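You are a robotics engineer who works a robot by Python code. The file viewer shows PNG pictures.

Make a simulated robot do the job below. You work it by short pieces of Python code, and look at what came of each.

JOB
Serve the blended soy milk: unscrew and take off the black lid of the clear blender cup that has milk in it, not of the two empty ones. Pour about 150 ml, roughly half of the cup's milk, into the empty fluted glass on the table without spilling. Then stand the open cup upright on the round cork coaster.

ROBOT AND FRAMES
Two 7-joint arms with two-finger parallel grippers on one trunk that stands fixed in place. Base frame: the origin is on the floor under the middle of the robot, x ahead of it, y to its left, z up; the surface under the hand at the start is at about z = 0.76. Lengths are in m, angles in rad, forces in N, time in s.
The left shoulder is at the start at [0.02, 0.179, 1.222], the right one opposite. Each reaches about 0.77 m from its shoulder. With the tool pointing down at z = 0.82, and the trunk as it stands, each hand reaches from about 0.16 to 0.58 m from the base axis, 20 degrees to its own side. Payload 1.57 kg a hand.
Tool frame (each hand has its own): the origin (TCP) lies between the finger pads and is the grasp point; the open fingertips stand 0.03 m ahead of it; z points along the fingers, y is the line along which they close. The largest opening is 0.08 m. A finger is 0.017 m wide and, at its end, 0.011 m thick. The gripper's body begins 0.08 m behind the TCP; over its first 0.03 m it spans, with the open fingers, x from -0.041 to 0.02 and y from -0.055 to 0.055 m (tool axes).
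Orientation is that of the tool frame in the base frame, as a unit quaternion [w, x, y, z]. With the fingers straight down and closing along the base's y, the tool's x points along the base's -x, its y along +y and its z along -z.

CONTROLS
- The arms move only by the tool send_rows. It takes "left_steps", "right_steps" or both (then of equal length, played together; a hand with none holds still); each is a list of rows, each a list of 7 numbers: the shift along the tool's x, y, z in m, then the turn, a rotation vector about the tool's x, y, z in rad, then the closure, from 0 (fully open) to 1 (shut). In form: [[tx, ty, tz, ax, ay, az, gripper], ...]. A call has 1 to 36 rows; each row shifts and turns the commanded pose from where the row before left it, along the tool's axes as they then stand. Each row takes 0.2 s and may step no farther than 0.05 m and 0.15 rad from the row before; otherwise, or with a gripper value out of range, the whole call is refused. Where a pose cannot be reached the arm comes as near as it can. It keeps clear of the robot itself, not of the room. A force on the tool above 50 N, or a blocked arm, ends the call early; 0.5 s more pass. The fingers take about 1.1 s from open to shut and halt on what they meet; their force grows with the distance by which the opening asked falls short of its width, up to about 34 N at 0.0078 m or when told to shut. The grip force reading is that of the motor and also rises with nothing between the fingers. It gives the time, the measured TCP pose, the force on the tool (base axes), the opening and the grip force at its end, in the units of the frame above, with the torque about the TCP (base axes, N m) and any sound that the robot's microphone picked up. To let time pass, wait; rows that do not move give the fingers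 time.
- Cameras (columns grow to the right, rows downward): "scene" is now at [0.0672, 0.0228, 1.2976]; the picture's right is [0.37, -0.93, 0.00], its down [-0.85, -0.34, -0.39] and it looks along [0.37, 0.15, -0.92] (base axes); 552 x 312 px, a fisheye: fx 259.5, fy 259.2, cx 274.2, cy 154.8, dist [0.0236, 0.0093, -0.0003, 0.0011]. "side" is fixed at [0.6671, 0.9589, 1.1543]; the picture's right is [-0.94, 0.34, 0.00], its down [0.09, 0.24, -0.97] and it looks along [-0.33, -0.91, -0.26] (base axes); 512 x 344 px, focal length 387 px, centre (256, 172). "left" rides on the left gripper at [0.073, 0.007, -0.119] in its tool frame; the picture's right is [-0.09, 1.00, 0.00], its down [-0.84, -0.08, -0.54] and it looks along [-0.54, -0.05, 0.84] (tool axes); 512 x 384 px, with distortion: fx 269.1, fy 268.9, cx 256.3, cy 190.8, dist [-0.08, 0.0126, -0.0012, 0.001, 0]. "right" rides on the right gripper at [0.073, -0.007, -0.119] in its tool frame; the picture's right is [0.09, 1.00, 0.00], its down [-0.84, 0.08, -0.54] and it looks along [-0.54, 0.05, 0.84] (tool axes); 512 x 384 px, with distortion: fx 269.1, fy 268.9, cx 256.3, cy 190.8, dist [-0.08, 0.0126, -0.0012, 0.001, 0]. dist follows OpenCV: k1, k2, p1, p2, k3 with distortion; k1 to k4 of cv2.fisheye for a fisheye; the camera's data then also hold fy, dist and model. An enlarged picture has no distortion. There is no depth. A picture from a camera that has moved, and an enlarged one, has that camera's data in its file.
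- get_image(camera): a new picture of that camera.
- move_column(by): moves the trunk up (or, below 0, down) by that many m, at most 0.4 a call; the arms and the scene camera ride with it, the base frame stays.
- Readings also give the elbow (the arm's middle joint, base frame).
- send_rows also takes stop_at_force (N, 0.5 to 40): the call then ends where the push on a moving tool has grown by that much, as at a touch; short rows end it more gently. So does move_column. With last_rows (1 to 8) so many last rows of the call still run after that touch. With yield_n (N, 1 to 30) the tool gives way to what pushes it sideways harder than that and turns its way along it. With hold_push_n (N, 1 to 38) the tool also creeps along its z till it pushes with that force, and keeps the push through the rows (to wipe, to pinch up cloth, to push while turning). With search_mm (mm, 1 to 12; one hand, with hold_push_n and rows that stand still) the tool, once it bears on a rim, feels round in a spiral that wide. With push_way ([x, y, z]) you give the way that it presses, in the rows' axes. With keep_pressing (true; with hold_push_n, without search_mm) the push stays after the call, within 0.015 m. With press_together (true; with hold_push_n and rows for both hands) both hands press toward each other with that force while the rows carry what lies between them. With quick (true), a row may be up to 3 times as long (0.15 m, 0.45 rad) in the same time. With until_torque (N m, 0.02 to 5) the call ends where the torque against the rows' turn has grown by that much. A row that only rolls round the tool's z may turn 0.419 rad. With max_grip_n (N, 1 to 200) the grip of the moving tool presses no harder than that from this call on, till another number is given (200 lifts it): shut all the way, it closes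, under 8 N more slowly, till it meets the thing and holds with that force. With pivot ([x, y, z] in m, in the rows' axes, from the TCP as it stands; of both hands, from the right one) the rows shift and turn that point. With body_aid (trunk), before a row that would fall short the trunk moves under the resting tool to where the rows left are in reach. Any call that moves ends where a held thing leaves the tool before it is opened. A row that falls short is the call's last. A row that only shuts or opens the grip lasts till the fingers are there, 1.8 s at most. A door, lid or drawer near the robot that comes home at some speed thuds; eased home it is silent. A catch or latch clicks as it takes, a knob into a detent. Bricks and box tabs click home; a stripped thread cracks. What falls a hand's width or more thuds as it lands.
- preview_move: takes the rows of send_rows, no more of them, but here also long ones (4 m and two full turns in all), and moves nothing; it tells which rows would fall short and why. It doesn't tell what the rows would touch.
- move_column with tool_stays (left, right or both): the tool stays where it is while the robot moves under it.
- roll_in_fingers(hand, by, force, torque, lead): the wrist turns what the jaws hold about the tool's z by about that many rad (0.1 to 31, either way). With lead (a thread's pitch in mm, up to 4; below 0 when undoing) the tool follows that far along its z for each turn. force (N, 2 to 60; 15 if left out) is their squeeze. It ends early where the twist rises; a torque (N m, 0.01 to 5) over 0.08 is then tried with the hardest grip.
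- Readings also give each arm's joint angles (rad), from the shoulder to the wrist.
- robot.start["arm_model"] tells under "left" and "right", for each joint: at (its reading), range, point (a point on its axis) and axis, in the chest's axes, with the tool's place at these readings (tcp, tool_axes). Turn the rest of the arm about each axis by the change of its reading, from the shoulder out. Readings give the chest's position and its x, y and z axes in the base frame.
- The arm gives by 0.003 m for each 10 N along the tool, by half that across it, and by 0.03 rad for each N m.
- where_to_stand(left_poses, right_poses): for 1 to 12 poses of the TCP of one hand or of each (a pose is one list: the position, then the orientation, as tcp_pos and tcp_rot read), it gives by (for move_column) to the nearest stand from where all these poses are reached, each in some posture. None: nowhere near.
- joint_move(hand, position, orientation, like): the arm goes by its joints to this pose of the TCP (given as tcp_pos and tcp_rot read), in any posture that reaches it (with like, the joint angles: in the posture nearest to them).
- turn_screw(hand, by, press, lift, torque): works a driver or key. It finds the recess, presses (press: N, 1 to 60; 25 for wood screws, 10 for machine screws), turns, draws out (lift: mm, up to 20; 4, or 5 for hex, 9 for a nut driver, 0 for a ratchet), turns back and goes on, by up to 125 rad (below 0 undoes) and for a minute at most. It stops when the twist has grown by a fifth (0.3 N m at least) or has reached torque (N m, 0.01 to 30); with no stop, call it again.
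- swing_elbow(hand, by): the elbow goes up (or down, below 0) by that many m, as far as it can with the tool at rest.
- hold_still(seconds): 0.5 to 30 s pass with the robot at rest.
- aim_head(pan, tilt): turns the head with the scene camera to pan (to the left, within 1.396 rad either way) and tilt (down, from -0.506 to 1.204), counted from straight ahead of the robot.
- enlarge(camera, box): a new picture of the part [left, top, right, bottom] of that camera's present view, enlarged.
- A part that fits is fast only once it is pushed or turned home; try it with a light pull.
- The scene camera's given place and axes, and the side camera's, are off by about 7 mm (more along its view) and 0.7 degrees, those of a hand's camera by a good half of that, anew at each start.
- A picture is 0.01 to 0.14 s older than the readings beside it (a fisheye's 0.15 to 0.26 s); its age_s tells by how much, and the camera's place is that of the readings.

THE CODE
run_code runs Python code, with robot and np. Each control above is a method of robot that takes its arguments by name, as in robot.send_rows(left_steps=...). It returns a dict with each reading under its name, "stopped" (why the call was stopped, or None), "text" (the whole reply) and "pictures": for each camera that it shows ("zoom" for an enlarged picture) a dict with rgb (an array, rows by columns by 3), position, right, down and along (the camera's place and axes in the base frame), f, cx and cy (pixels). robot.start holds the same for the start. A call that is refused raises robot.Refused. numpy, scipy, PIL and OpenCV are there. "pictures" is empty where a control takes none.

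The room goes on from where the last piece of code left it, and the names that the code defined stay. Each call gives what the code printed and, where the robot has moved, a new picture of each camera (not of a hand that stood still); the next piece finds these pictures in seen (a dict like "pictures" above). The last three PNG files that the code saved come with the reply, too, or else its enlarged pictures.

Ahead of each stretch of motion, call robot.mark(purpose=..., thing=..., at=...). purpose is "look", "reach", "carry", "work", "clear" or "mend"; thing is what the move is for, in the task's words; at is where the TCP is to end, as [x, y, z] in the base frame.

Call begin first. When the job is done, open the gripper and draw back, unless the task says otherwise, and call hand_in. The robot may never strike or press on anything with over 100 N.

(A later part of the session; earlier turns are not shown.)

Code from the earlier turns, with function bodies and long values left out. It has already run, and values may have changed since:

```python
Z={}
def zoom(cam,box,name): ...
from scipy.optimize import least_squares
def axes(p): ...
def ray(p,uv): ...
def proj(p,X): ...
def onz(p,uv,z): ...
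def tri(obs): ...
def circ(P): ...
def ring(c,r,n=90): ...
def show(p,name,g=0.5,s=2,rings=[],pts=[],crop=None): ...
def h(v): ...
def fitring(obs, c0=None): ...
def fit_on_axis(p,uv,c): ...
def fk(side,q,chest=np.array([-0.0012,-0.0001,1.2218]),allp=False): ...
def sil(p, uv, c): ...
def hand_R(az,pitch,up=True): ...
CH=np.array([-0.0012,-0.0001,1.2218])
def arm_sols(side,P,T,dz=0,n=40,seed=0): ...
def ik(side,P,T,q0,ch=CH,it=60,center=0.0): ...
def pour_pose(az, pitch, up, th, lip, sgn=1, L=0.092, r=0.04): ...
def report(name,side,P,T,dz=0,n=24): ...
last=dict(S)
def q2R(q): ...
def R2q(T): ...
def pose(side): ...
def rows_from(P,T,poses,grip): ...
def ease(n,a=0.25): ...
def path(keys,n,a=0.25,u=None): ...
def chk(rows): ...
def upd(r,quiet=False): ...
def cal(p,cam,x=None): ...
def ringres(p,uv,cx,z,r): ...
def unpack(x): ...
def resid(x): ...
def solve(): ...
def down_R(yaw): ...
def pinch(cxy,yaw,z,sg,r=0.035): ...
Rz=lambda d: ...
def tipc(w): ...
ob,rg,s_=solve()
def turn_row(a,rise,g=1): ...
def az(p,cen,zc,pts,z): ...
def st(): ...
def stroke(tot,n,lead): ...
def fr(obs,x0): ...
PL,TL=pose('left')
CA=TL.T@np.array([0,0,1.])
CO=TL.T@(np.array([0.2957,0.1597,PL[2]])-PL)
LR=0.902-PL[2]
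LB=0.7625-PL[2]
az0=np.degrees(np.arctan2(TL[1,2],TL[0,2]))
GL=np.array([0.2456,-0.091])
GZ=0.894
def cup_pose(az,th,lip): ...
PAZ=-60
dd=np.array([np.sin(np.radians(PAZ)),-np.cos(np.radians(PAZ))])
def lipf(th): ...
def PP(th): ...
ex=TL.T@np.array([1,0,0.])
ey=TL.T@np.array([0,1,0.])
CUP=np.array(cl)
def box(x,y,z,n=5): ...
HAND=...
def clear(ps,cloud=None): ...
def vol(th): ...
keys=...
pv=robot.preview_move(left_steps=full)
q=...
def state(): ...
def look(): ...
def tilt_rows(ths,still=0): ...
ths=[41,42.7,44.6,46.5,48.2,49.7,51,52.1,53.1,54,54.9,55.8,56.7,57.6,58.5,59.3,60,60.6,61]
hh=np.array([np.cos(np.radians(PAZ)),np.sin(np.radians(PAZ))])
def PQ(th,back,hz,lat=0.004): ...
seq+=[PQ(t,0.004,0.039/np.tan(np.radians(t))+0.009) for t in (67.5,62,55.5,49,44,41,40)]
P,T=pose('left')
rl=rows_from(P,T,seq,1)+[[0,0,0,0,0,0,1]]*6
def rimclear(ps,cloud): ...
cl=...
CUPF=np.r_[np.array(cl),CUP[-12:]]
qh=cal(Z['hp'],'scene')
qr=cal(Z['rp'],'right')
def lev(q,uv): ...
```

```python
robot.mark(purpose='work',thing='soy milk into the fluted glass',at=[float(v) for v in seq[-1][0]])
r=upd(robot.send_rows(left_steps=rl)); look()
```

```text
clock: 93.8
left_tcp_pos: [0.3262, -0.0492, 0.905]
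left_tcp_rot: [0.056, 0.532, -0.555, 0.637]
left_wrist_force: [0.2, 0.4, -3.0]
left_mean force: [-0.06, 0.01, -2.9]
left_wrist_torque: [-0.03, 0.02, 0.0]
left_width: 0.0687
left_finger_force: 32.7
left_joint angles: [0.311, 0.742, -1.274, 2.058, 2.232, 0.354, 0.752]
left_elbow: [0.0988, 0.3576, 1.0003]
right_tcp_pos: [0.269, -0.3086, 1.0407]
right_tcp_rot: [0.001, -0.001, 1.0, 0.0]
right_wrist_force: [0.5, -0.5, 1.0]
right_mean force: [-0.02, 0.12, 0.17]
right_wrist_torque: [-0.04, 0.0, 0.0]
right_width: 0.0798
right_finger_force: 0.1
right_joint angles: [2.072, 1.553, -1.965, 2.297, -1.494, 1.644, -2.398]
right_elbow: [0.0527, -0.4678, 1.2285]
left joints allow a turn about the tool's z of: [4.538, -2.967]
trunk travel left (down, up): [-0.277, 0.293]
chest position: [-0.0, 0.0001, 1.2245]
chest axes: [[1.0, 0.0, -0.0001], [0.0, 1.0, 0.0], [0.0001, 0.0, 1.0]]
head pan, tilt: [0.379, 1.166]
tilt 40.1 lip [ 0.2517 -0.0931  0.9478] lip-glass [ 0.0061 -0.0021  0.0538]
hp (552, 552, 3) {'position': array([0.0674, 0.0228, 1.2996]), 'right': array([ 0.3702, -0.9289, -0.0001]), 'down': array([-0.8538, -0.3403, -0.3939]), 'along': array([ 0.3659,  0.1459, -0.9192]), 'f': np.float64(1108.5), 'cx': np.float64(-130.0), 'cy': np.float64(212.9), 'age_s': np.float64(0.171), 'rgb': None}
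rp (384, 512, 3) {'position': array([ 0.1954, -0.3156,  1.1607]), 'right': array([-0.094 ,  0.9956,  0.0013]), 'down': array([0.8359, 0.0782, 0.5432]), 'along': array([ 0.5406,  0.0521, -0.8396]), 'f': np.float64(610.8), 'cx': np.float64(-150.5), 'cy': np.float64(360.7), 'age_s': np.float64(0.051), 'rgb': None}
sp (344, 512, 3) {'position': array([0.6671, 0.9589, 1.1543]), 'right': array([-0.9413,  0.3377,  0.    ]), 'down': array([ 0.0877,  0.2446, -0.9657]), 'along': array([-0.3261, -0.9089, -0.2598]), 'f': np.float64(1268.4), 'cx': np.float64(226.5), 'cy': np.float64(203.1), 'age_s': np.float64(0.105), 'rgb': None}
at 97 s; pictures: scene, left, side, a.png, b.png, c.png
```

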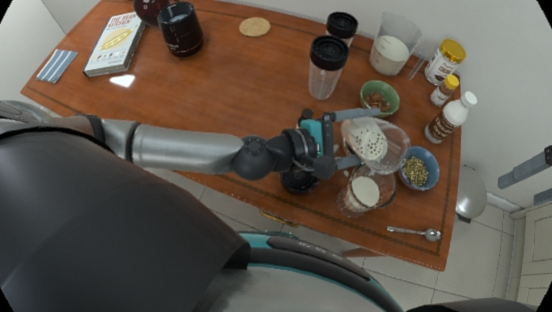

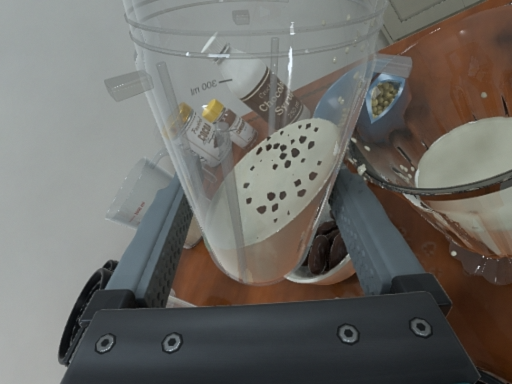

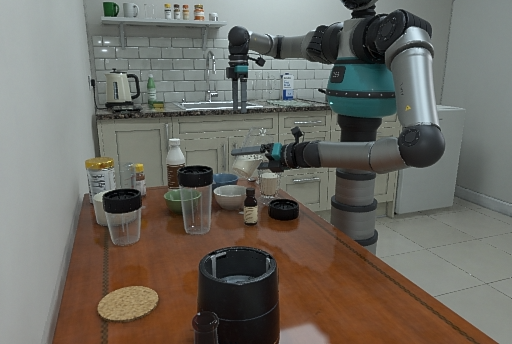

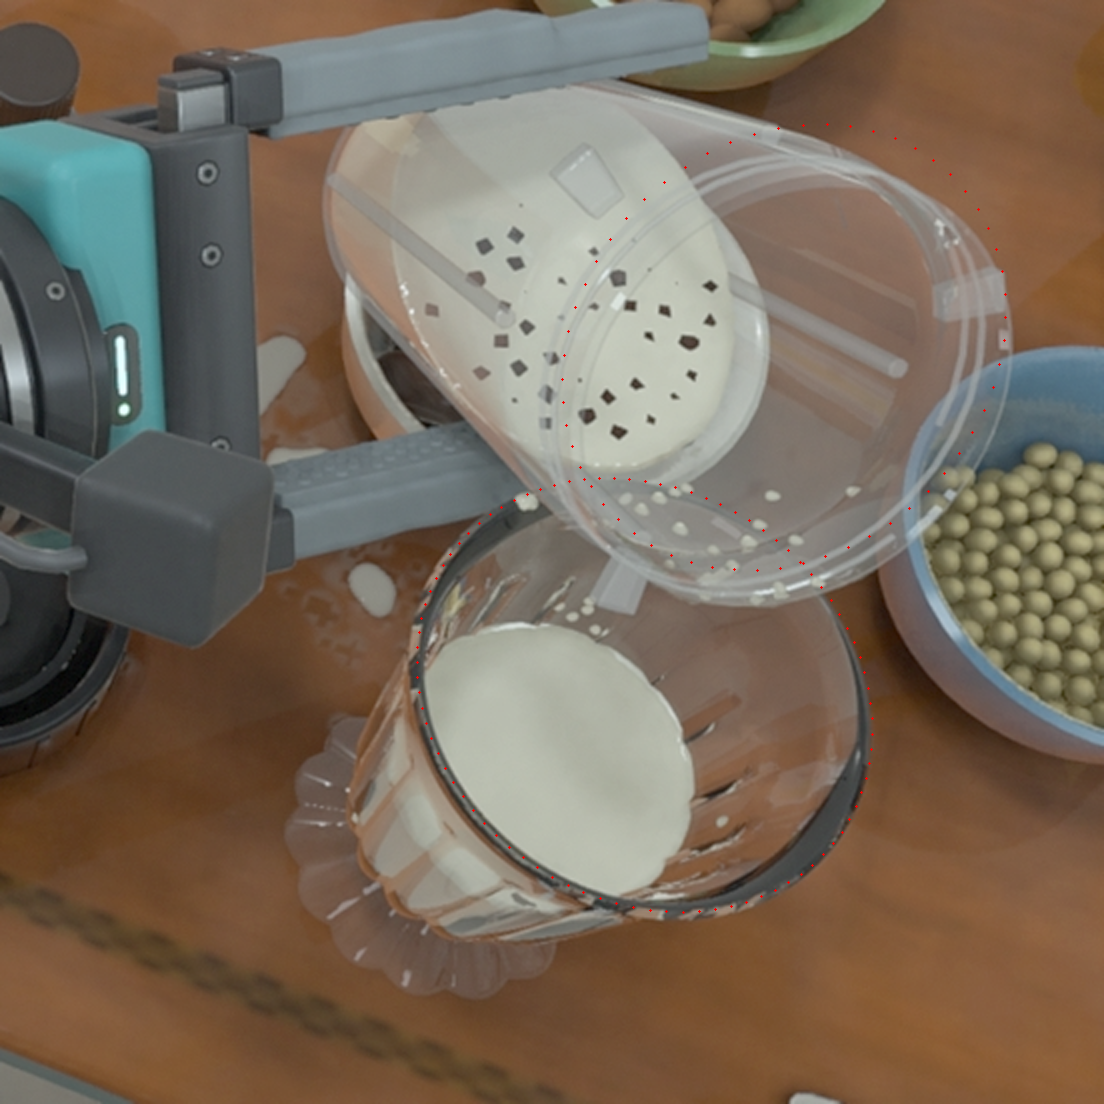

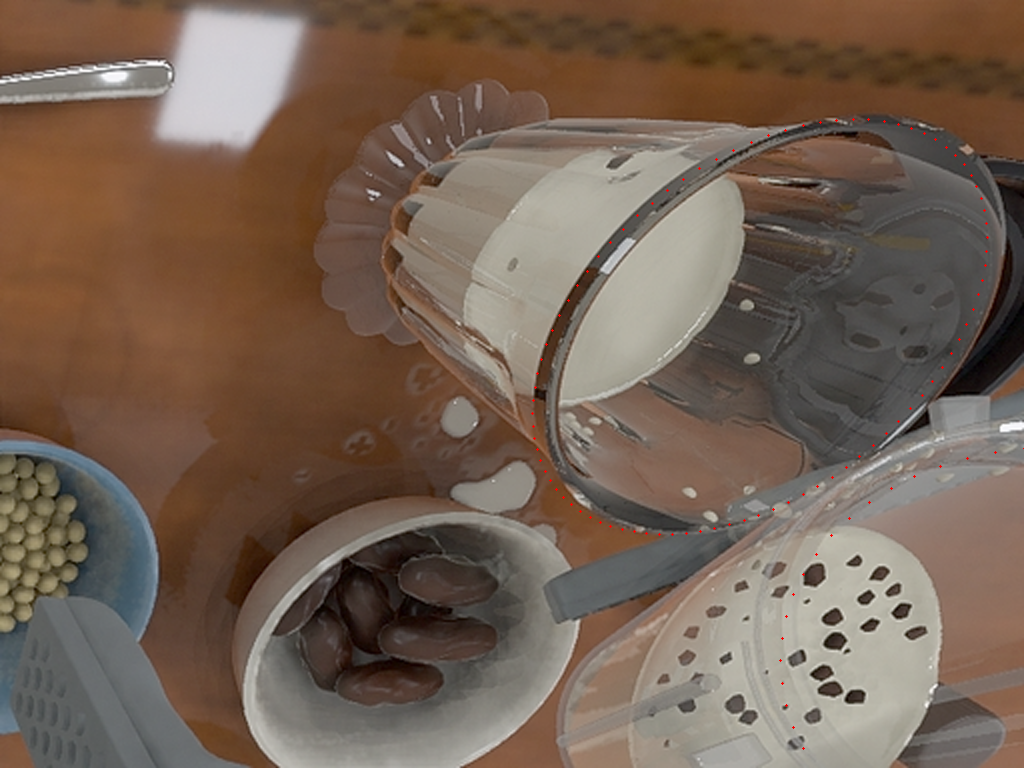

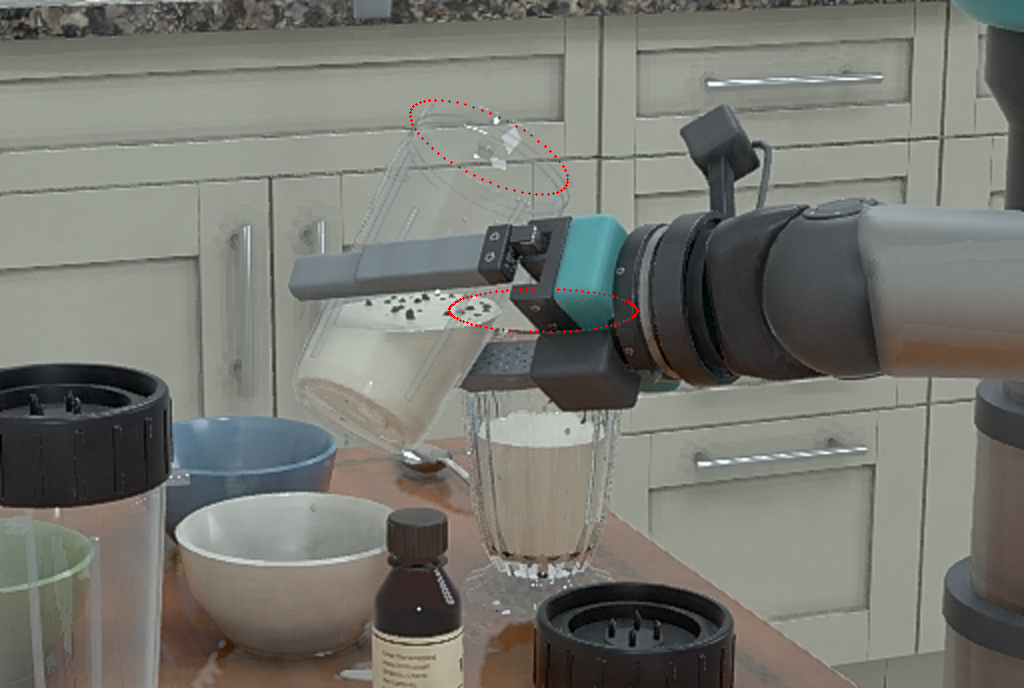

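```python
qh=cal(Z['hp'],'scene'); qr=cal(Z['rp'],'right'); qd=cal(Z['sp'],'side')
print('level scene',lev(qh,h([(430,665),(470,632),(530,622),(600,642),(665,705),(693,780),(675,850),(630,893)])))
print('level right',lev(qr,h([(735,180),(745,230),(720,300),(660,362),(600,397),(565,402)])))
print('level side',sil(qd,h([(478,431),(594,431)]),GL))
zg=np.linspace(0.778,0.835,60); rg_=np.interp(zg,[0.778,0.785,0.797,0.81,0.835],[0.020,0.0245,0.028,0.030,0.0318]); print('glass ml',np.trapezoid(np.pi*rg_**2,zg)*1e6)
P,T=pose('left'); CC=ob['co']
def upright(az,xy,z):
    T=Rz(az-az0)@TL; return np.r_[xy,z]-T@CO,T
endp=upright(10,CC,0.91)
keys=[(P,T),cup_pose(-59,18,[0.272,-0.058,1.0]),upright(-52,[0.315,0.04,0.945]),upright(-35,[0.35,0.16,0.942]),upright(-10,[0.48,0.27,0.925]),endp]
ps2=path(keys,36,0.3); rl=rows_from(P,T,ps2,1); print(chk(rl)); print(np.array([p for p,t in ps2[::3]]).round(3)); print(clear(ps2))
q=np.array(last['left_joint angles'])
for i,(p,t) in enumerate(ps2):
    q2,e=ik('left',p,t,q,np.array(last['chest position']),it=10)
    if i%3==2: print(q2.round(2),round(e,4),np.abs(q2-q).max().round(2),fk('left',q2,CH,True)[2][3].round(2))
    q=q2
pv=robot.preview_move(left_steps=rl); print(pv['text'])
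```

```text
level scene [0.8369 0.0314]
level right [0.8404 0.0325]
level side [[ 0.8361  0.0296]
 [ 0.8364 -0.0242]]
glass ml 146.30623404105674
Traceback (most recent call last):
  File "code54", line 10, in <module>
    keys=[(P,T),cup_pose(-59,18,[0.272,-0.058,1.0]),upright(-52,[0.315,0.04,0.945]),upright(-35,[0.35,0.16,0.942]),upright(-10,[0.48,0.27,0.925]),endp]
                                                    ~~~~~~~^^^^^^^^^^^^^^^^^^^^^^^^
TypeError: upright() missing 1 required positional argument: 'z'
at 97 s; pictures: none, as the robot has not moved
```

```python
def upright(az,X):
    T=Rz(az-az0)@TL; return np.array(X,float)-T@CO,T
endp=upright(10,[*CC,0.91])
keys=[(P,T),cup_pose(-59,18,[0.272,-0.058,1.0]),upright(-52,[0.315,0.04,0.945]),upright(-35,[0.35,0.16,0.942]),upright(-10,[0.48,0.27,0.925]),endp]
ps2=path(keys,36,0.3); rl=rows_from(P,T,ps2,1); print(chk(rl)); print(np.array([p for p,t in ps2[::3]]).round(3)); print(clear(ps2)); print(rimclear(ps2[:8],CUPF))
q=np.array(last['left_joint angles'])
for i,(p,t) in enumerate(ps2):
    q2,e=ik('left',p,t,q,np.array(last['chest position']),it=10)
    if i%3==2: print(q2.round(2),round(e,4),np.abs(q2-q).max().round(2),fk('left',q2,CH,True)[2][3].round(2))
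    q=q2
pv=robot.preview_move(left_steps=rl); print(pv['text'])
```

```text
(36, np.float64(0.0271), np.float64(0.085))
[[ 0.326 -0.049  0.905]
 [ 0.328 -0.046  0.911]
 [ 0.329 -0.035  0.921]
 [ 0.321 -0.005  0.936]
 [ 0.316  0.054  0.946]
 [ 0.334  0.129  0.945]
 [ 0.376  0.196  0.938]
 [ 0.435  0.246  0.93 ]
 [ 0.503  0.281  0.923]
 [ 0.573  0.307  0.917]
 [ 0.632  0.323  0.913]
 [ 0.668  0.333  0.91 ]]
{'glass': (np.float64(0.003), 0), 'vanilla': (np.float64(0.035), 11), 'lid': (np.float64(0.058), 0), 'white': (np.float64(0.035), 0), 'tall': (np.float64(0.078), 13), 'motor': (np.float64(0.063), 30), 'short': (np.float64(0.151), 27)}
[0.0072 0.0087 0.0113 0.0147 0.0186 0.023  0.0276 0.0323]
[ 0.33  0.75 -1.27  2.07  2.28  0.34  0.78] 0.0 0.03 [0.1  0.36 1.01]
[ 0.36  0.8  -1.27  2.11  2.41  0.33  0.85] 0.0 0.05 [0.11 0.37 1.02]
[ 0.35  0.89 -1.23  2.18  2.54  0.28  0.98] 0.0 0.05 [0.1  0.39 1.03]
[ 0.13  1.04 -0.99  2.27  2.56  0.2   1.21] 0.0 0.1 [0.06 0.42 1.06]
[-0.32  1.08 -0.5   2.29  2.41  0.12  1.4 ] 0.0 0.17 [-0.    0.43  1.07]
[-0.49  1.01 -0.2   2.19  2.4   0.07  1.47] 0.0 0.05 [-0.03  0.42  1.07]
[-0.33  1.   -0.25  2.05  2.46  0.17  1.5 ] 0.0 0.08 [-0.01  0.42  1.06]
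[-0.03  0.95 -0.43  1.85  2.56  0.31  1.48] 0.0 0.11 [0.04 0.41 1.04]
[ 0.26  0.84 -0.58  1.58  2.65  0.34  1.41] 0.0 0.1 [0.09 0.39 1.03]
[ 0.49  0.68 -0.63  1.26  2.65  0.32  1.37] 0.0 0.11 [0.15 0.35 1.02]
[ 0.65  0.51 -0.58  0.94  2.55  0.25  1.37] 0.0 0.1 [0.2  0.31 1.03]
[ 0.71  0.42 -0.5   0.78  2.43  0.19  1.4 ] 0.0 0.02 [0.21 0.29 1.03]
every row is in reach
at 100 s; pictures: scene, side
```

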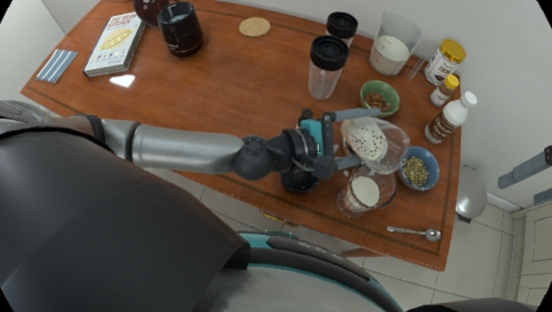

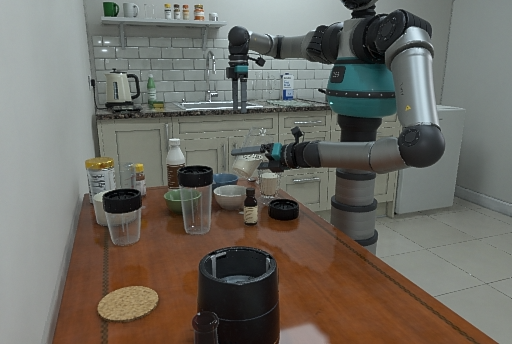

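```python
robot.mark(purpose='carry',thing='open blender cup to the cork coaster',at=[float(CC[0]),float(CC[1]),0.816])
r=upd(robot.send_rows(left_steps=rl))
P,T=pose('left'); print('axis',T@CA,'centre',P+T@CO)
print(clear([(P-[0,0,dz],T) for dz in (0,0.05,0.095)]))
zoom('side',[60,150,240,335],'s6'); show(cal(Z['s6'],'side'),'a',0.7,rings=[ring([*CC,0.7646],0.05),ring([*(P+T@CO)[:2],P[2]+LB+0.003],0.03),ring([*(P+T@CO)[:2],P[2]+LR],0.038)])
zoom('left',[120,100,400,330],'l6'); show(cal(Z['l6'],'left'),'b',0.7,rings=[ring([*CC,0.7646],0.05)])
zoom('scene',[305,130,415,225],'h6'); show(Z['h6'],'c',0.8)
```

```text
clock: 107.7
left_tcp_pos: [0.6736, 0.3349, 0.911]
left_tcp_rot: [-0.053, 0.782, 0.065, 0.617]
left_wrist_force: [-0.1, -0.6, -2.8]
left_wrist_torque: [0.01, -0.01, 0.01]
left_width: 0.0687
left_finger_force: 32.7
left_joint angles: [0.71, 0.457, -0.569, 0.81, 2.435, 0.216, 1.454]
left_elbow: [0.2139, 0.2931, 1.0351]
right_tcp_pos: [0.2692, -0.3085, 1.0407]
right_tcp_rot: [0.001, -0.001, 1.0, 0.0]
right_wrist_force: [-0.4, 0.6, -0.5]
right_wrist_torque: [-0.03, -0.02, -0.01]
right_width: 0.0798
right_finger_force: 0.1
right_joint angles: [2.072, 1.553, -1.963, 2.297, -1.492, 1.646, -2.398]
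right_elbow: [0.0527, -0.4678, 1.2285]
left joints allow a turn about the tool's z of: [5.76, -2.269]
trunk travel left (down, up): [-0.277, 0.293]
chest position: [0.0003, 0.0002, 1.2238]
chest axes: [[1.0, 0.0, -0.0003], [0.0, 1.0, -0.0001], [0.0003, 0.0001, 1.0]]
head pan, tilt: [0.379, 1.166]
axis [-0.0023  0.0019  1.    ] centre [0.6742 0.3344 0.911 ]
{'glass': (np.float64(0.343), 1), 'vanilla': (np.float64(0.175), 2), 'lid': (np.float64(0.233), 2), 'white': (np.float64(0.269), 2), 'tall': (np.float64(0.137), 1), 'motor': (np.float64(0.064), 0), 'short': (np.float64(0.156), 2)}
s6 (344, 512, 3) {'position': array([0.6671, 0.9589, 1.1543]), 'right': array([-0.9413,  0.3377,  0.    ]), 'down': array([ 0.0877,  0.2446, -0.9657]), 'along': array([-0.3261, -0.9089, -0.2598]), 'f': np.float64(719.9), 'cx': np.float64(453.1), 'cy': np.float64(40.9), 'age_s': np.float64(0.075), 'rgb': None}
l6 (384, 512, 3) {'position': array([0.5776, 0.3111, 1.0104]), 'right': array([ 0.1485, -0.9845, -0.094 ]), 'down': array([-0.7242, -0.0436, -0.6883]), 'along': array([ 0.6735,  0.1703, -0.7193]), 'f': np.float64(431.5), 'cx': np.float64(250.1), 'cy': np.float64(149.9), 'age_s': np.float64(0.053), 'rgb': None}
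h6 (552, 552, 3) {'position': array([0.0675, 0.023 , 1.2989]), 'right': array([ 0.3702, -0.9289,  0.    ]), 'down': array([-0.8539, -0.3403, -0.3938]), 'along': array([ 0.3658,  0.1458, -0.9192]), 'f': np.float64(1118.2), 'cx': np.float64(-133.6), 'cy': np.float64(164.0), 'age_s': np.float64(0.163), 'rgb': None}
at 110 s; pictures: scene, left, side, b.png, h6.png, c.png
```

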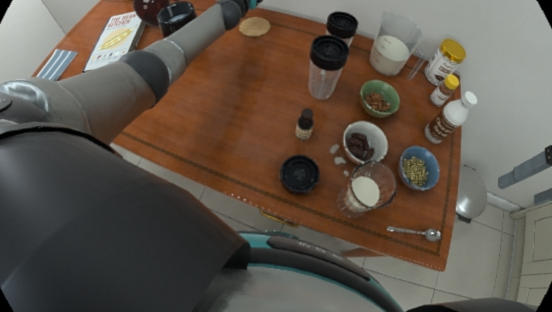

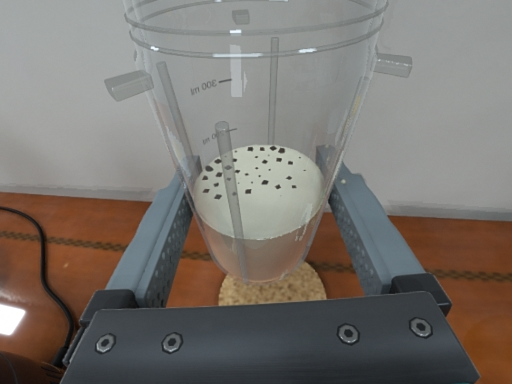

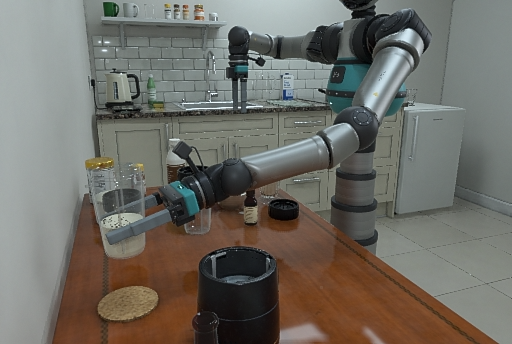

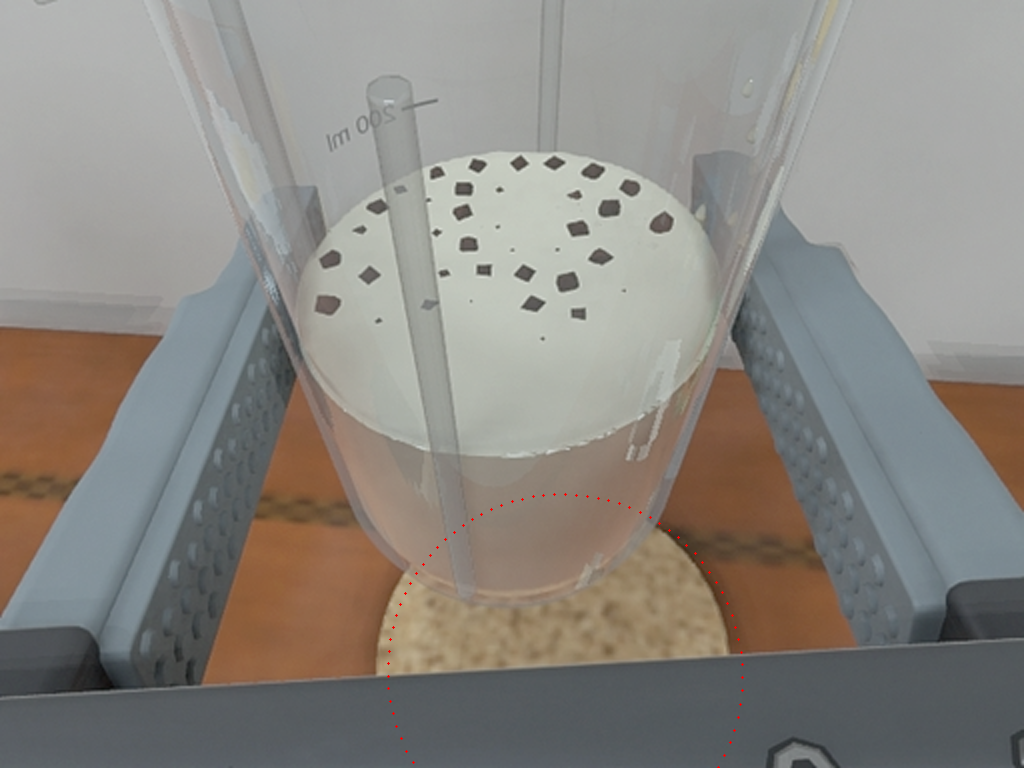

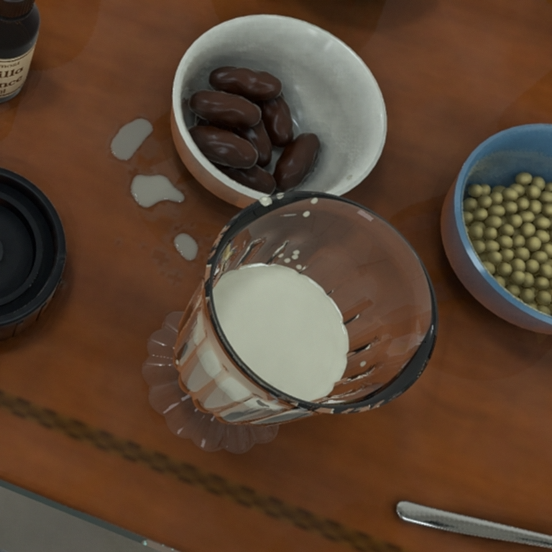

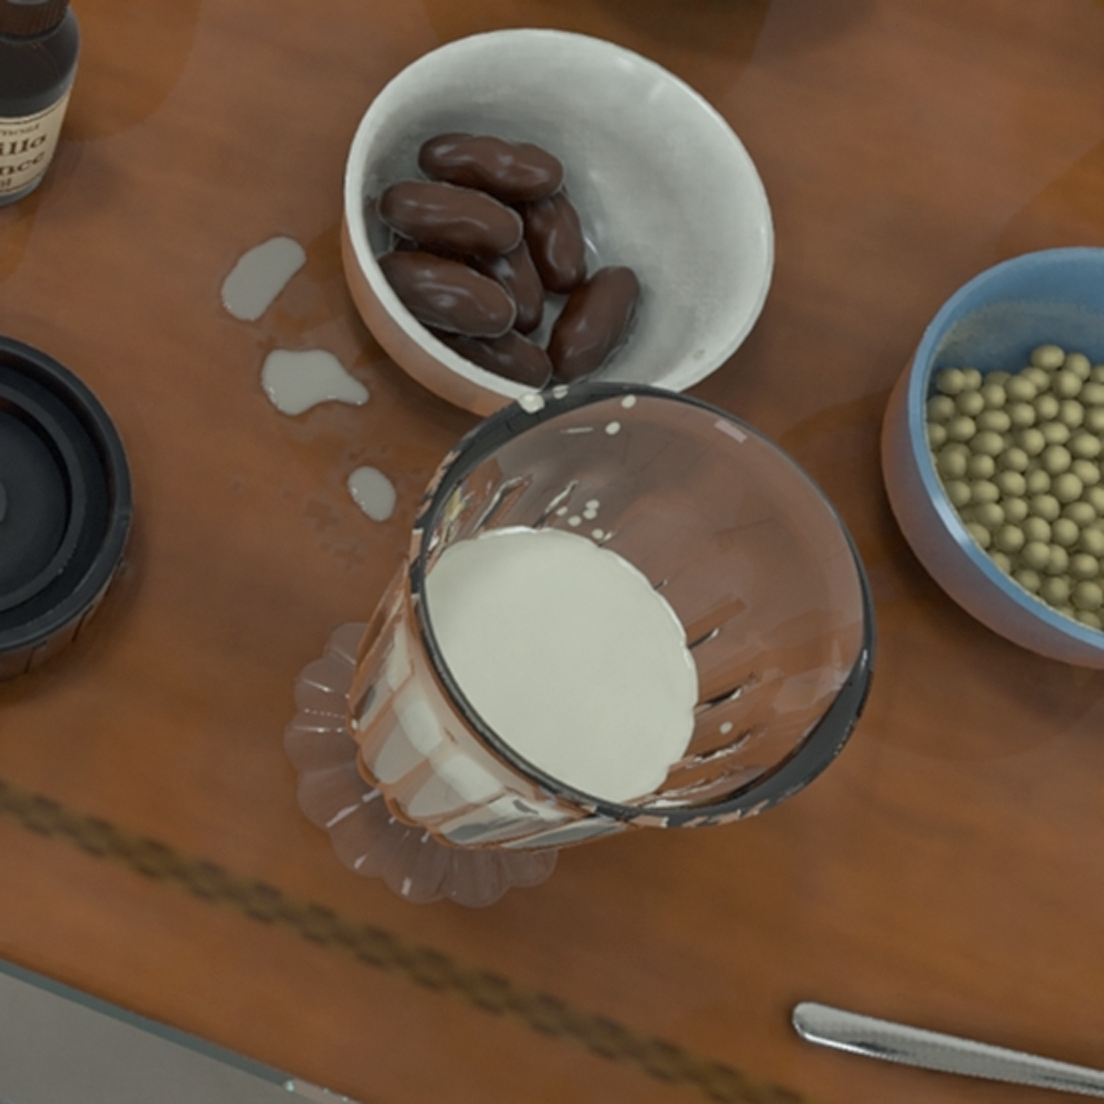

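```python
robot.mark(purpose='carry',thing='open blender cup to the cork coaster',at=[float(CC[0]),float(CC[1]),0.816])
r=upd(robot.move_column(by=-0.078))
P,T=pose('left'); print('axis',T@CA,'centre',P+T@CO)
zoom('side',[70,205,190,335],'s6'); show(cal(Z['s6'],'side'),'a',0.7,rings=[ring([*CC,0.7646],0.05),ring([*(P+T@CO)[:2],P[2]+LB+0.003],0.03),ring([*(P+T@CO)[:2],P[2]+LR],0.038)])
zoom('left',[120,100,400,330],'l6'); show(cal(Z['l6'],'left'),'b',0.7,rings=[ring([*CC,0.7646],0.05)])
```

```text
clock: 112.5
left_tcp_pos: [0.6732, 0.3363, 0.8332]
left_tcp_rot: [-0.054, 0.782, 0.065, 0.617]
left_wrist_force: [-0.2, 0.5, -2.0]
left_wrist_torque: [-0.02, 0.03, -0.01]
left_width: 0.0687
left_finger_force: 32.4
left_joint angles: [0.716, 0.466, -0.595, 0.808, 2.417, 0.222, 1.496]
left_elbow: [0.2134, 0.2968, 0.9576]
right_tcp_pos: [0.2691, -0.3083, 0.9625]
right_tcp_rot: [0.001, -0.001, 1.0, 0.0]
right_wrist_force: [-0.5, -0.1, -0.7]
right_wrist_torque: [-0.01, -0.04, -0.02]
right_width: 0.0798
right_finger_force: 0.0
right_joint angles: [2.213, 1.552, -2.107, 2.299, -1.491, 1.642, -2.398]
right_elbow: [0.0565, -0.4729, 1.1517]
trunk travel left (down, up): [-0.199, 0.371]
chest position: [0.0008, -0.0007, 1.1451]
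chest axes: [[1.0, 0.0, -0.0003], [0.0, 1.0, -0.0001], [0.0003, 0.0001, 1.0]]
head pan, tilt: [0.379, 1.004]
axis [-0.0022  0.0003  1.    ] centre [0.6738 0.3358 0.8332]
s6 (344, 512, 3) {'position': array([0.6671, 0.9589, 1.1543]), 'right': array([-0.9413,  0.3377,  0.    ]), 'down': array([ 0.0877,  0.2446, -0.9657]), 'along': array([-0.3261, -0.9089, -0.2598]), 'f': np.float64(1024.5), 'cx': np.float64(589.4), 'cy': np.float64(-87.3), 'age_s': np.float64(0.106), 'rgb': None}
l6 (384, 512, 3) {'position': array([0.5784, 0.3126, 0.9339]), 'right': array([ 0.1486, -0.9844, -0.0946]), 'down': array([-0.7235, -0.043 , -0.689 ]), 'along': array([ 0.6742,  0.1708, -0.7186]), 'f': np.float64(431.5), 'cx': np.float64(250.1), 'cy': np.float64(149.9), 'age_s': np.float64(0.03), 'rgb': None}
at 114 s; pictures: scene, right, left, side, a.png, l6.png, b.png
```

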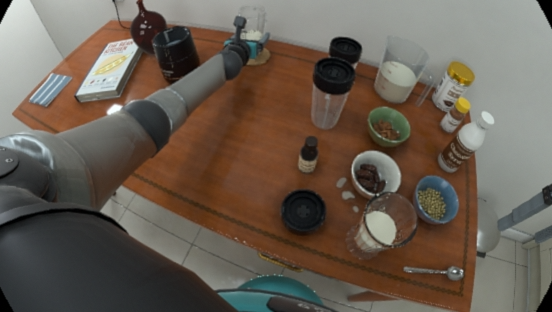

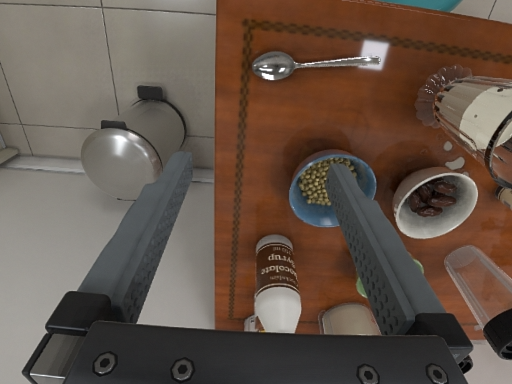

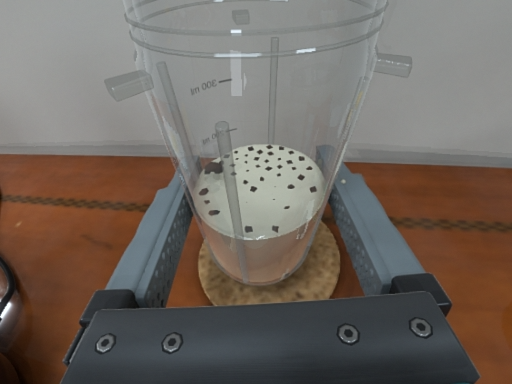

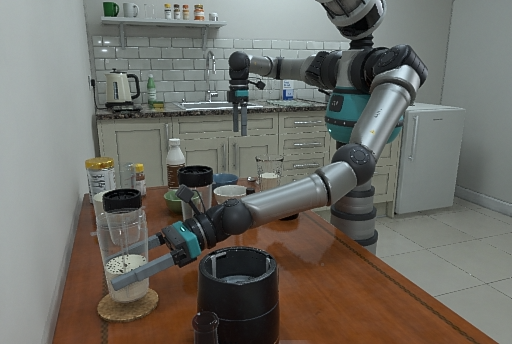

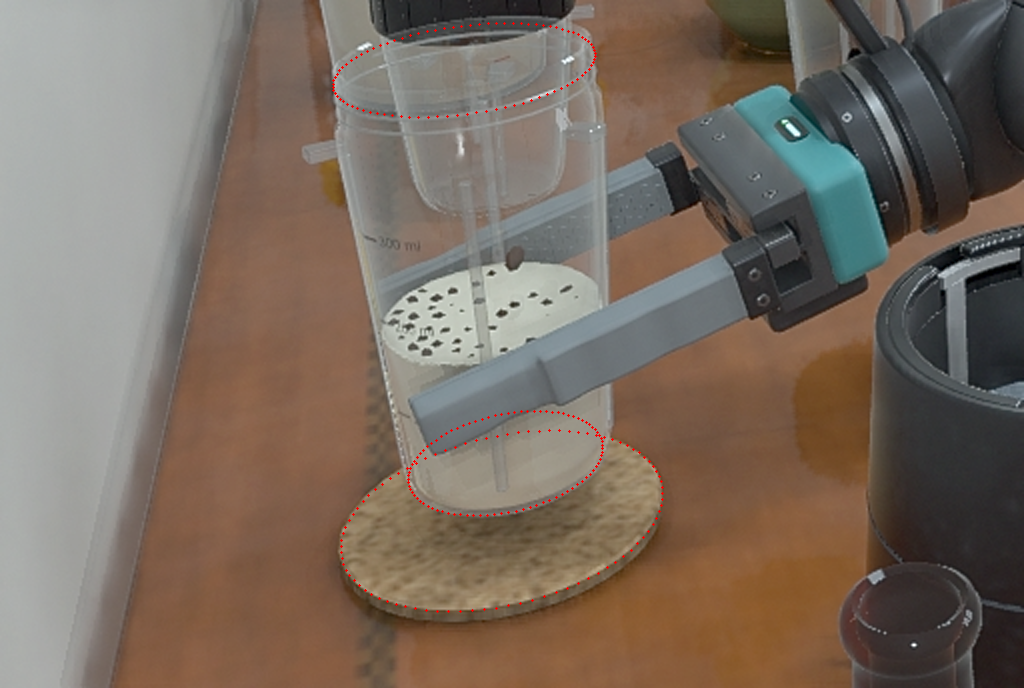

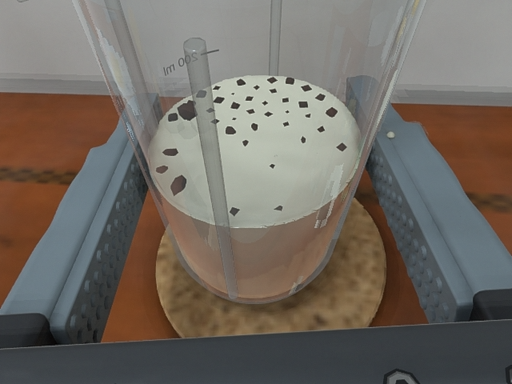

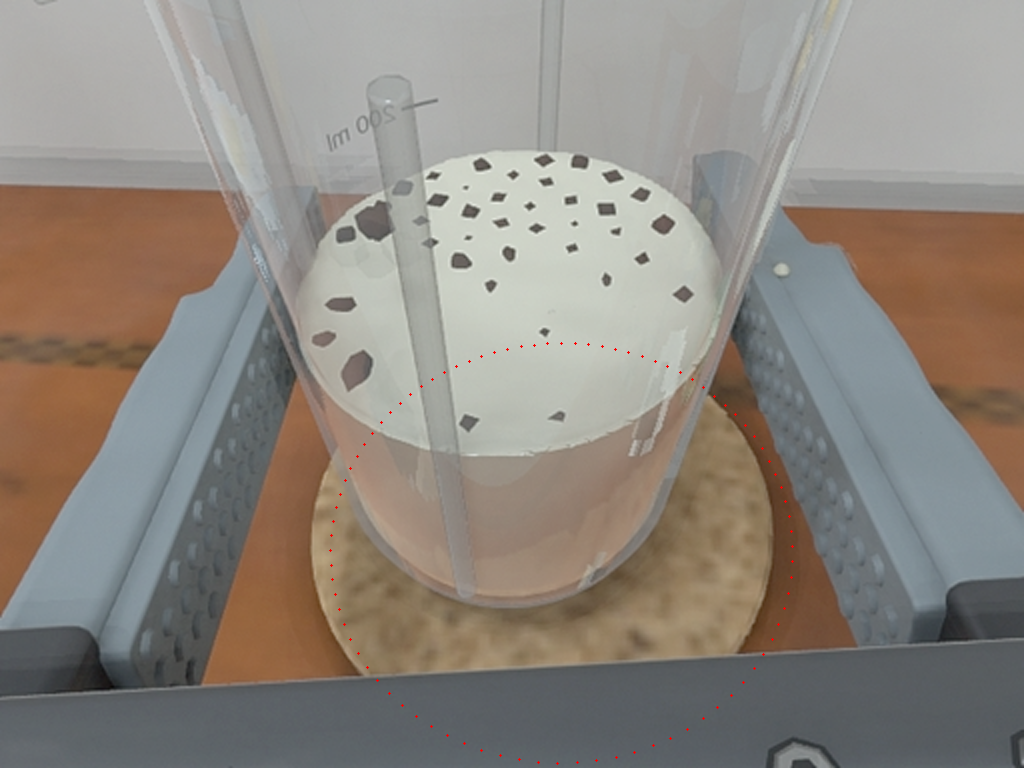

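```python
P,T=pose('left')
steps=[(0.0008,0,-0.003),(0.0008,0,-0.004),(0.0006,0,-0.003),(0,0,-0.002)]+[(0,0,-0.0012)]*10
rl=[[*map(float,T.T@np.array(s)),0,0,0,1] for s in steps]
robot.mark(purpose='carry',thing='open blender cup to the cork coaster',at=[float(CC[0]),float(CC[1]),0.816])
r=upd(robot.send_rows(left_steps=rl,stop_at_force=4))
zoom('side',[70,205,190,335],'s6'); show(Z['s6'],'a',0.7)
```

```text
clock: 116.5
left_tcp_pos: [0.6756, 0.3357, 0.8203]
left_tcp_rot: [-0.054, 0.781, 0.066, 0.618]
left_wrist_force: [1.0, -0.3, -0.3]
left_wrist_torque: [-0.04, -0.02, -0.01]
left_width: 0.0686
left_finger_force: 32.4
left_joint angles: [0.707, 0.368, -0.4, 0.696, 2.14, 0.124, 1.573]
left_elbow: [0.2198, 0.2744, 0.9536]
right_tcp_pos: [0.2689, -0.3084, 0.9624]
right_tcp_rot: [0.001, -0.001, 1.0, 0.0]
right_wrist_force: [-0.5, -0.3, 0.6]
right_wrist_torque: [0.01, -0.01, -0.01]
right_width: 0.0798
right_finger_force: 0.0
right_joint angles: [2.213, 1.552, -2.107, 2.299, -1.491, 1.642, -2.398]
right_elbow: [0.0565, -0.4729, 1.1517]
left joints allow a turn about the tool's z of: [5.934, -2.443]
trunk travel left (down, up): [-0.199, 0.371]
chest position: [0.0006, -0.0007, 1.1451]
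chest axes: [[1.0, 0.0, -0.0001], [0.0, 1.0, -0.0001], [0.0001, 0.0001, 1.0]]
head pan, tilt: [0.379, 1.002]
stopped in row 8 (left hand): the force on the tool changed by as much as was asked; the commanded pose now lies on the row's line, as far along as the tool got
s6 (344, 512, 3) {'position': array([0.6671, 0.9589, 1.1543]), 'right': array([-0.9413,  0.3377,  0.    ]), 'down': array([ 0.0877,  0.2446, -0.9657]), 'along': array([-0.3261, -0.9089, -0.2598]), 'f': np.float64(1024.5), 'cx': np.float64(589.4), 'cy': np.float64(-87.3), 'age_s': np.float64(0.075), 'rgb': None}
at 117 s; pictures: scene, left, side, s6.png, a.png
```

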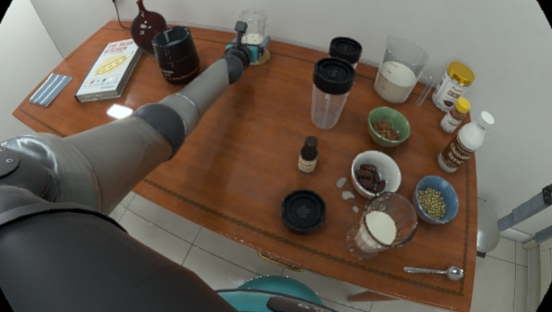

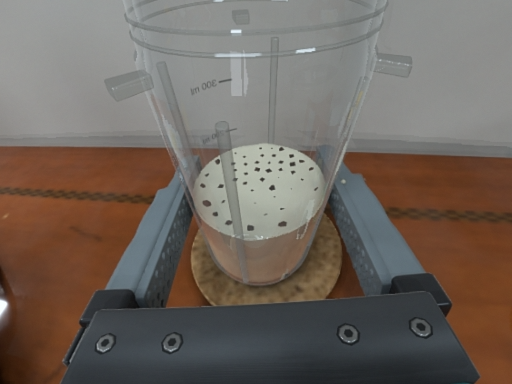

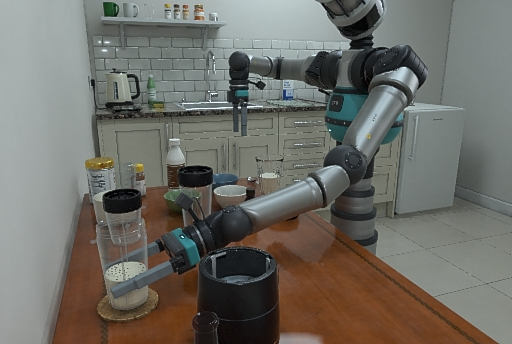

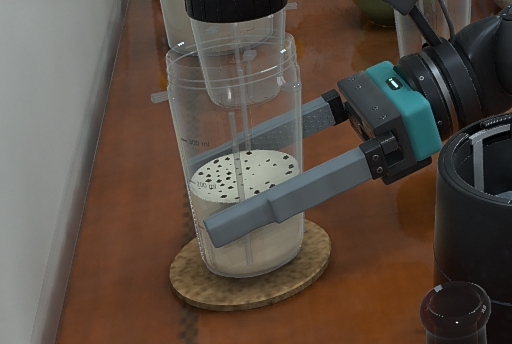

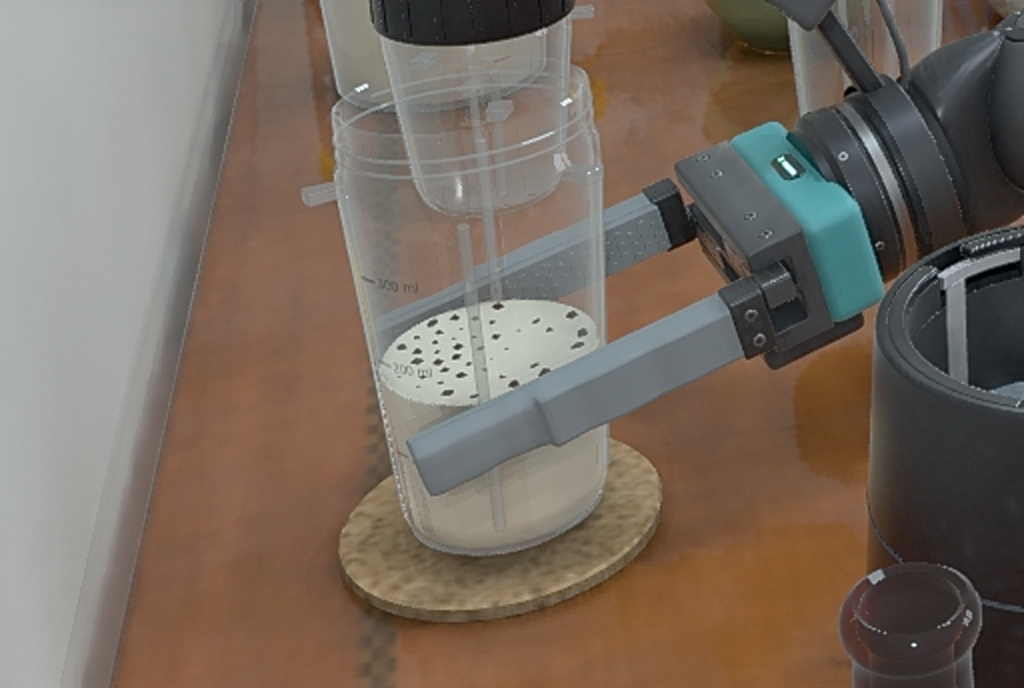

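```python
r=upd(robot.hold_still(seconds=1.0))
P,T=pose('left')
zoom('side',[92,270,167,330],'s7'); show(Z['s7'],'a',0.7)
zoom('left',[180,190,350,310],'l7'); show(Z['l7'],'b',0.7)
```

```text
clock: 120.7
left_tcp_pos: [0.6756, 0.3358, 0.8202]
left_tcp_rot: [-0.054, 0.782, 0.067, 0.617]
left_wrist_force: [0.6, -0.1, -0.2]
left_mean force: [0.0, 0.09, -0.15]
left_wrist_torque: [-0.06, -0.03, -0.01]
left_width: 0.0687
left_finger_force: 32.7
left_joint angles: [0.707, 0.37, -0.403, 0.695, 2.143, 0.124, 1.573]
left_elbow: [0.2198, 0.2744, 0.9536]
right_tcp_pos: [0.2689, -0.3084, 0.9624]
right_tcp_rot: [0.001, -0.001, 1.0, 0.0]
right_wrist_force: [0.7, -1.1, 0.0]
right_mean force: [-0.09, -0.1, -0.08]
right_wrist_torque: [-0.02, 0.0, 0.01]
right_width: 0.0798
right_finger_force: 0.1
right_joint angles: [2.213, 1.552, -2.107, 2.299, -1.491, 1.642, -2.398]
right_elbow: [0.0565, -0.4729, 1.1517]
trunk travel left (down, up): [-0.199, 0.371]
chest position: [0.0005, -0.0008, 1.1451]
chest axes: [[1.0, 0.0, 0.0], [0.0, 1.0, 0.0], [0.0, 0.0, 1.0]]
head pan, tilt: [0.379, 1.002]
s7 (344, 512, 3) {'position': array([0.6671, 0.9589, 1.1543]), 'right': array([-0.9413,  0.3377,  0.    ]), 'down': array([ 0.0877,  0.2446, -0.9657]), 'along': array([-0.3261, -0.9089, -0.2598]), 'f': np.float64(2219.7), 'cx': np.float64(981.3), 'cy': np.float64(-561.9), 'age_s': np.float64(0.097), 'rgb': None}
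l7 (384, 512, 3) {'position': array([0.5791, 0.3113, 0.919 ]), 'right': array([ 0.1498, -0.9844, -0.092 ]), 'down': array([-0.7235, -0.0457, -0.6889]), 'along': array([ 0.6739,  0.1698, -0.7189]), 'f': np.float64(790.2), 'cx': np.float64(229.7), 'cy': np.float64(13.2), 'age_s': np.float64(0.043), 'rgb': None}
at 121 s; pictures: scene, side, a.png, l7.png, b.png
```

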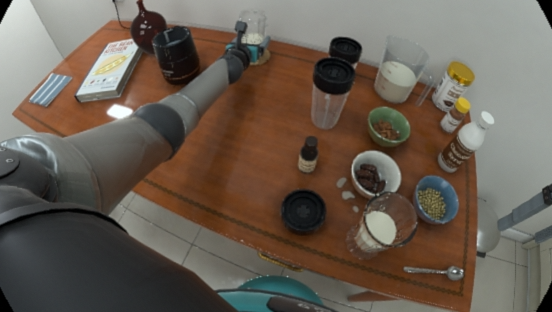

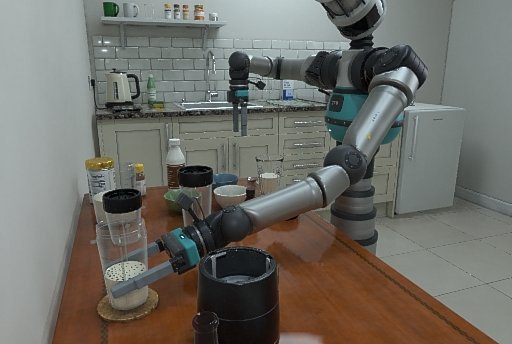

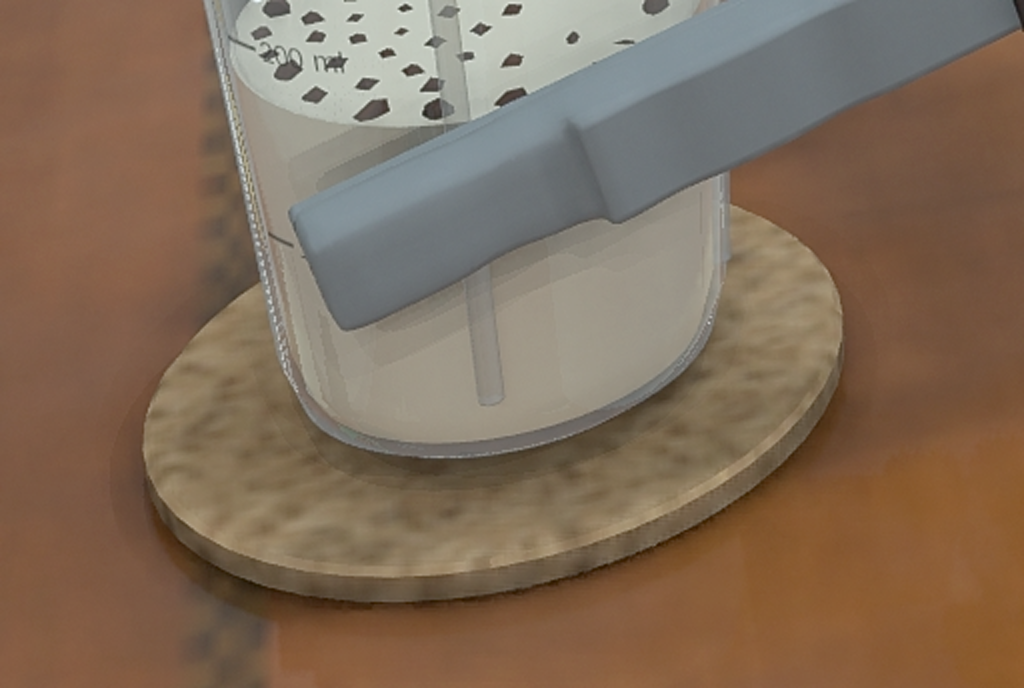

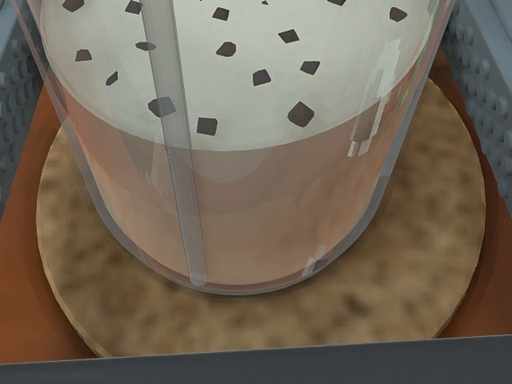

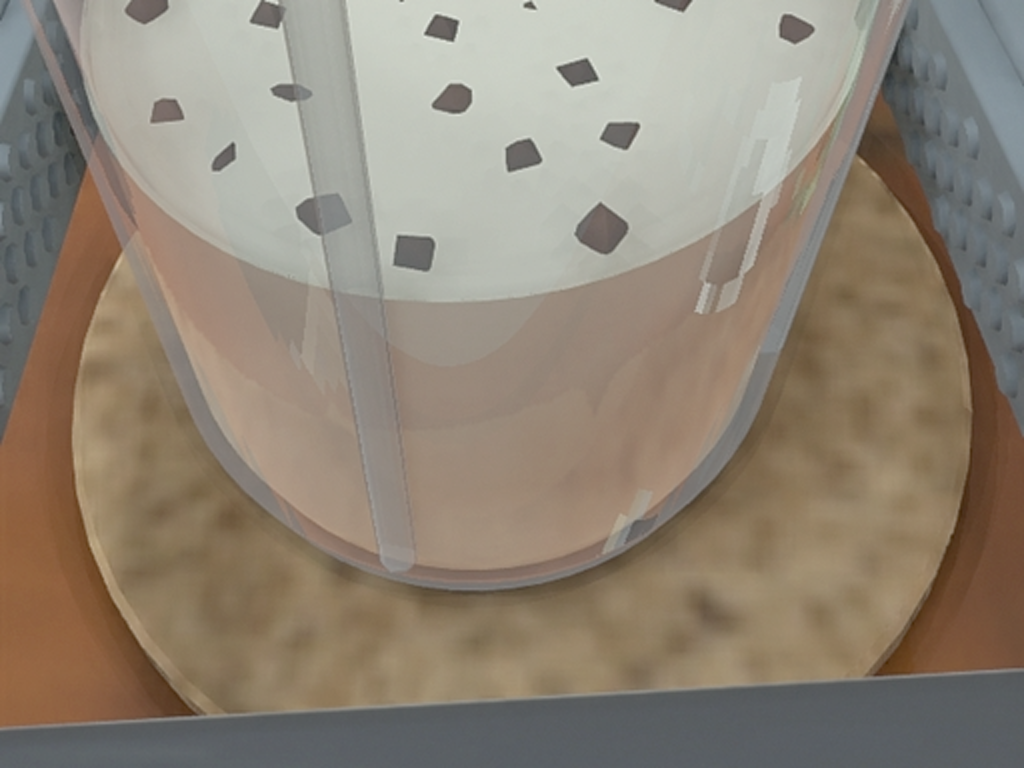

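```python
P,T=pose('left'); cc=(P+T@CO)[:2]
ql=cal(Z['l6'],'left'); qs_=cal(Z['s6'],'side')
zoom('left',[160,60,360,260],'l8'); zoom('side',[90,235,165,315],'s8')
show(Z['l8'],'a',0.8); show(Z['s8'],'b',0.8)
zoom('side',[243,150,298,212],'s9'); show(Z['s9'],'c',0.7)
```

```text
l8 (384, 512, 3) {'position': array([0.5791, 0.3113, 0.919 ]), 'right': array([ 0.1498, -0.9844, -0.092 ]), 'down': array([-0.7235, -0.0457, -0.6889]), 'along': array([ 0.6739,  0.1698, -0.7189]), 'f': np.float64(503.8), 'cx': np.float64(249.0), 'cy': np.float64(251.9), 'age_s': np.float64(0.043), 'rgb': None}
s8 (344, 512, 3) {'position': array([0.6671, 0.9589, 1.1543]), 'right': array([-0.9413,  0.3377,  0.    ]), 'down': array([ 0.0877,  0.2446, -0.9657]), 'along': array([-0.3261, -0.9089, -0.2598]), 'f': np.float64(1664.8), 'cx': np.float64(808.5), 'cy': np.float64(-270.9), 'age_s': np.float64(0.097), 'rgb': None}
s9 (344, 512, 3) {'position': array([0.6671, 0.9589, 1.1543]), 'right': array([-0.9413,  0.3377,  0.    ]), 'down': array([ 0.0877,  0.2446, -0.9657]), 'along': array([-0.3261, -0.9089, -0.2598]), 'f': np.float64(2148.1), 'cx': np.float64(175.5), 'cy': np.float64(122.1), 'age_s': np.float64(0.097), 'rgb': None}
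at 121 s; pictures: b.png, s9.png, c.png
```

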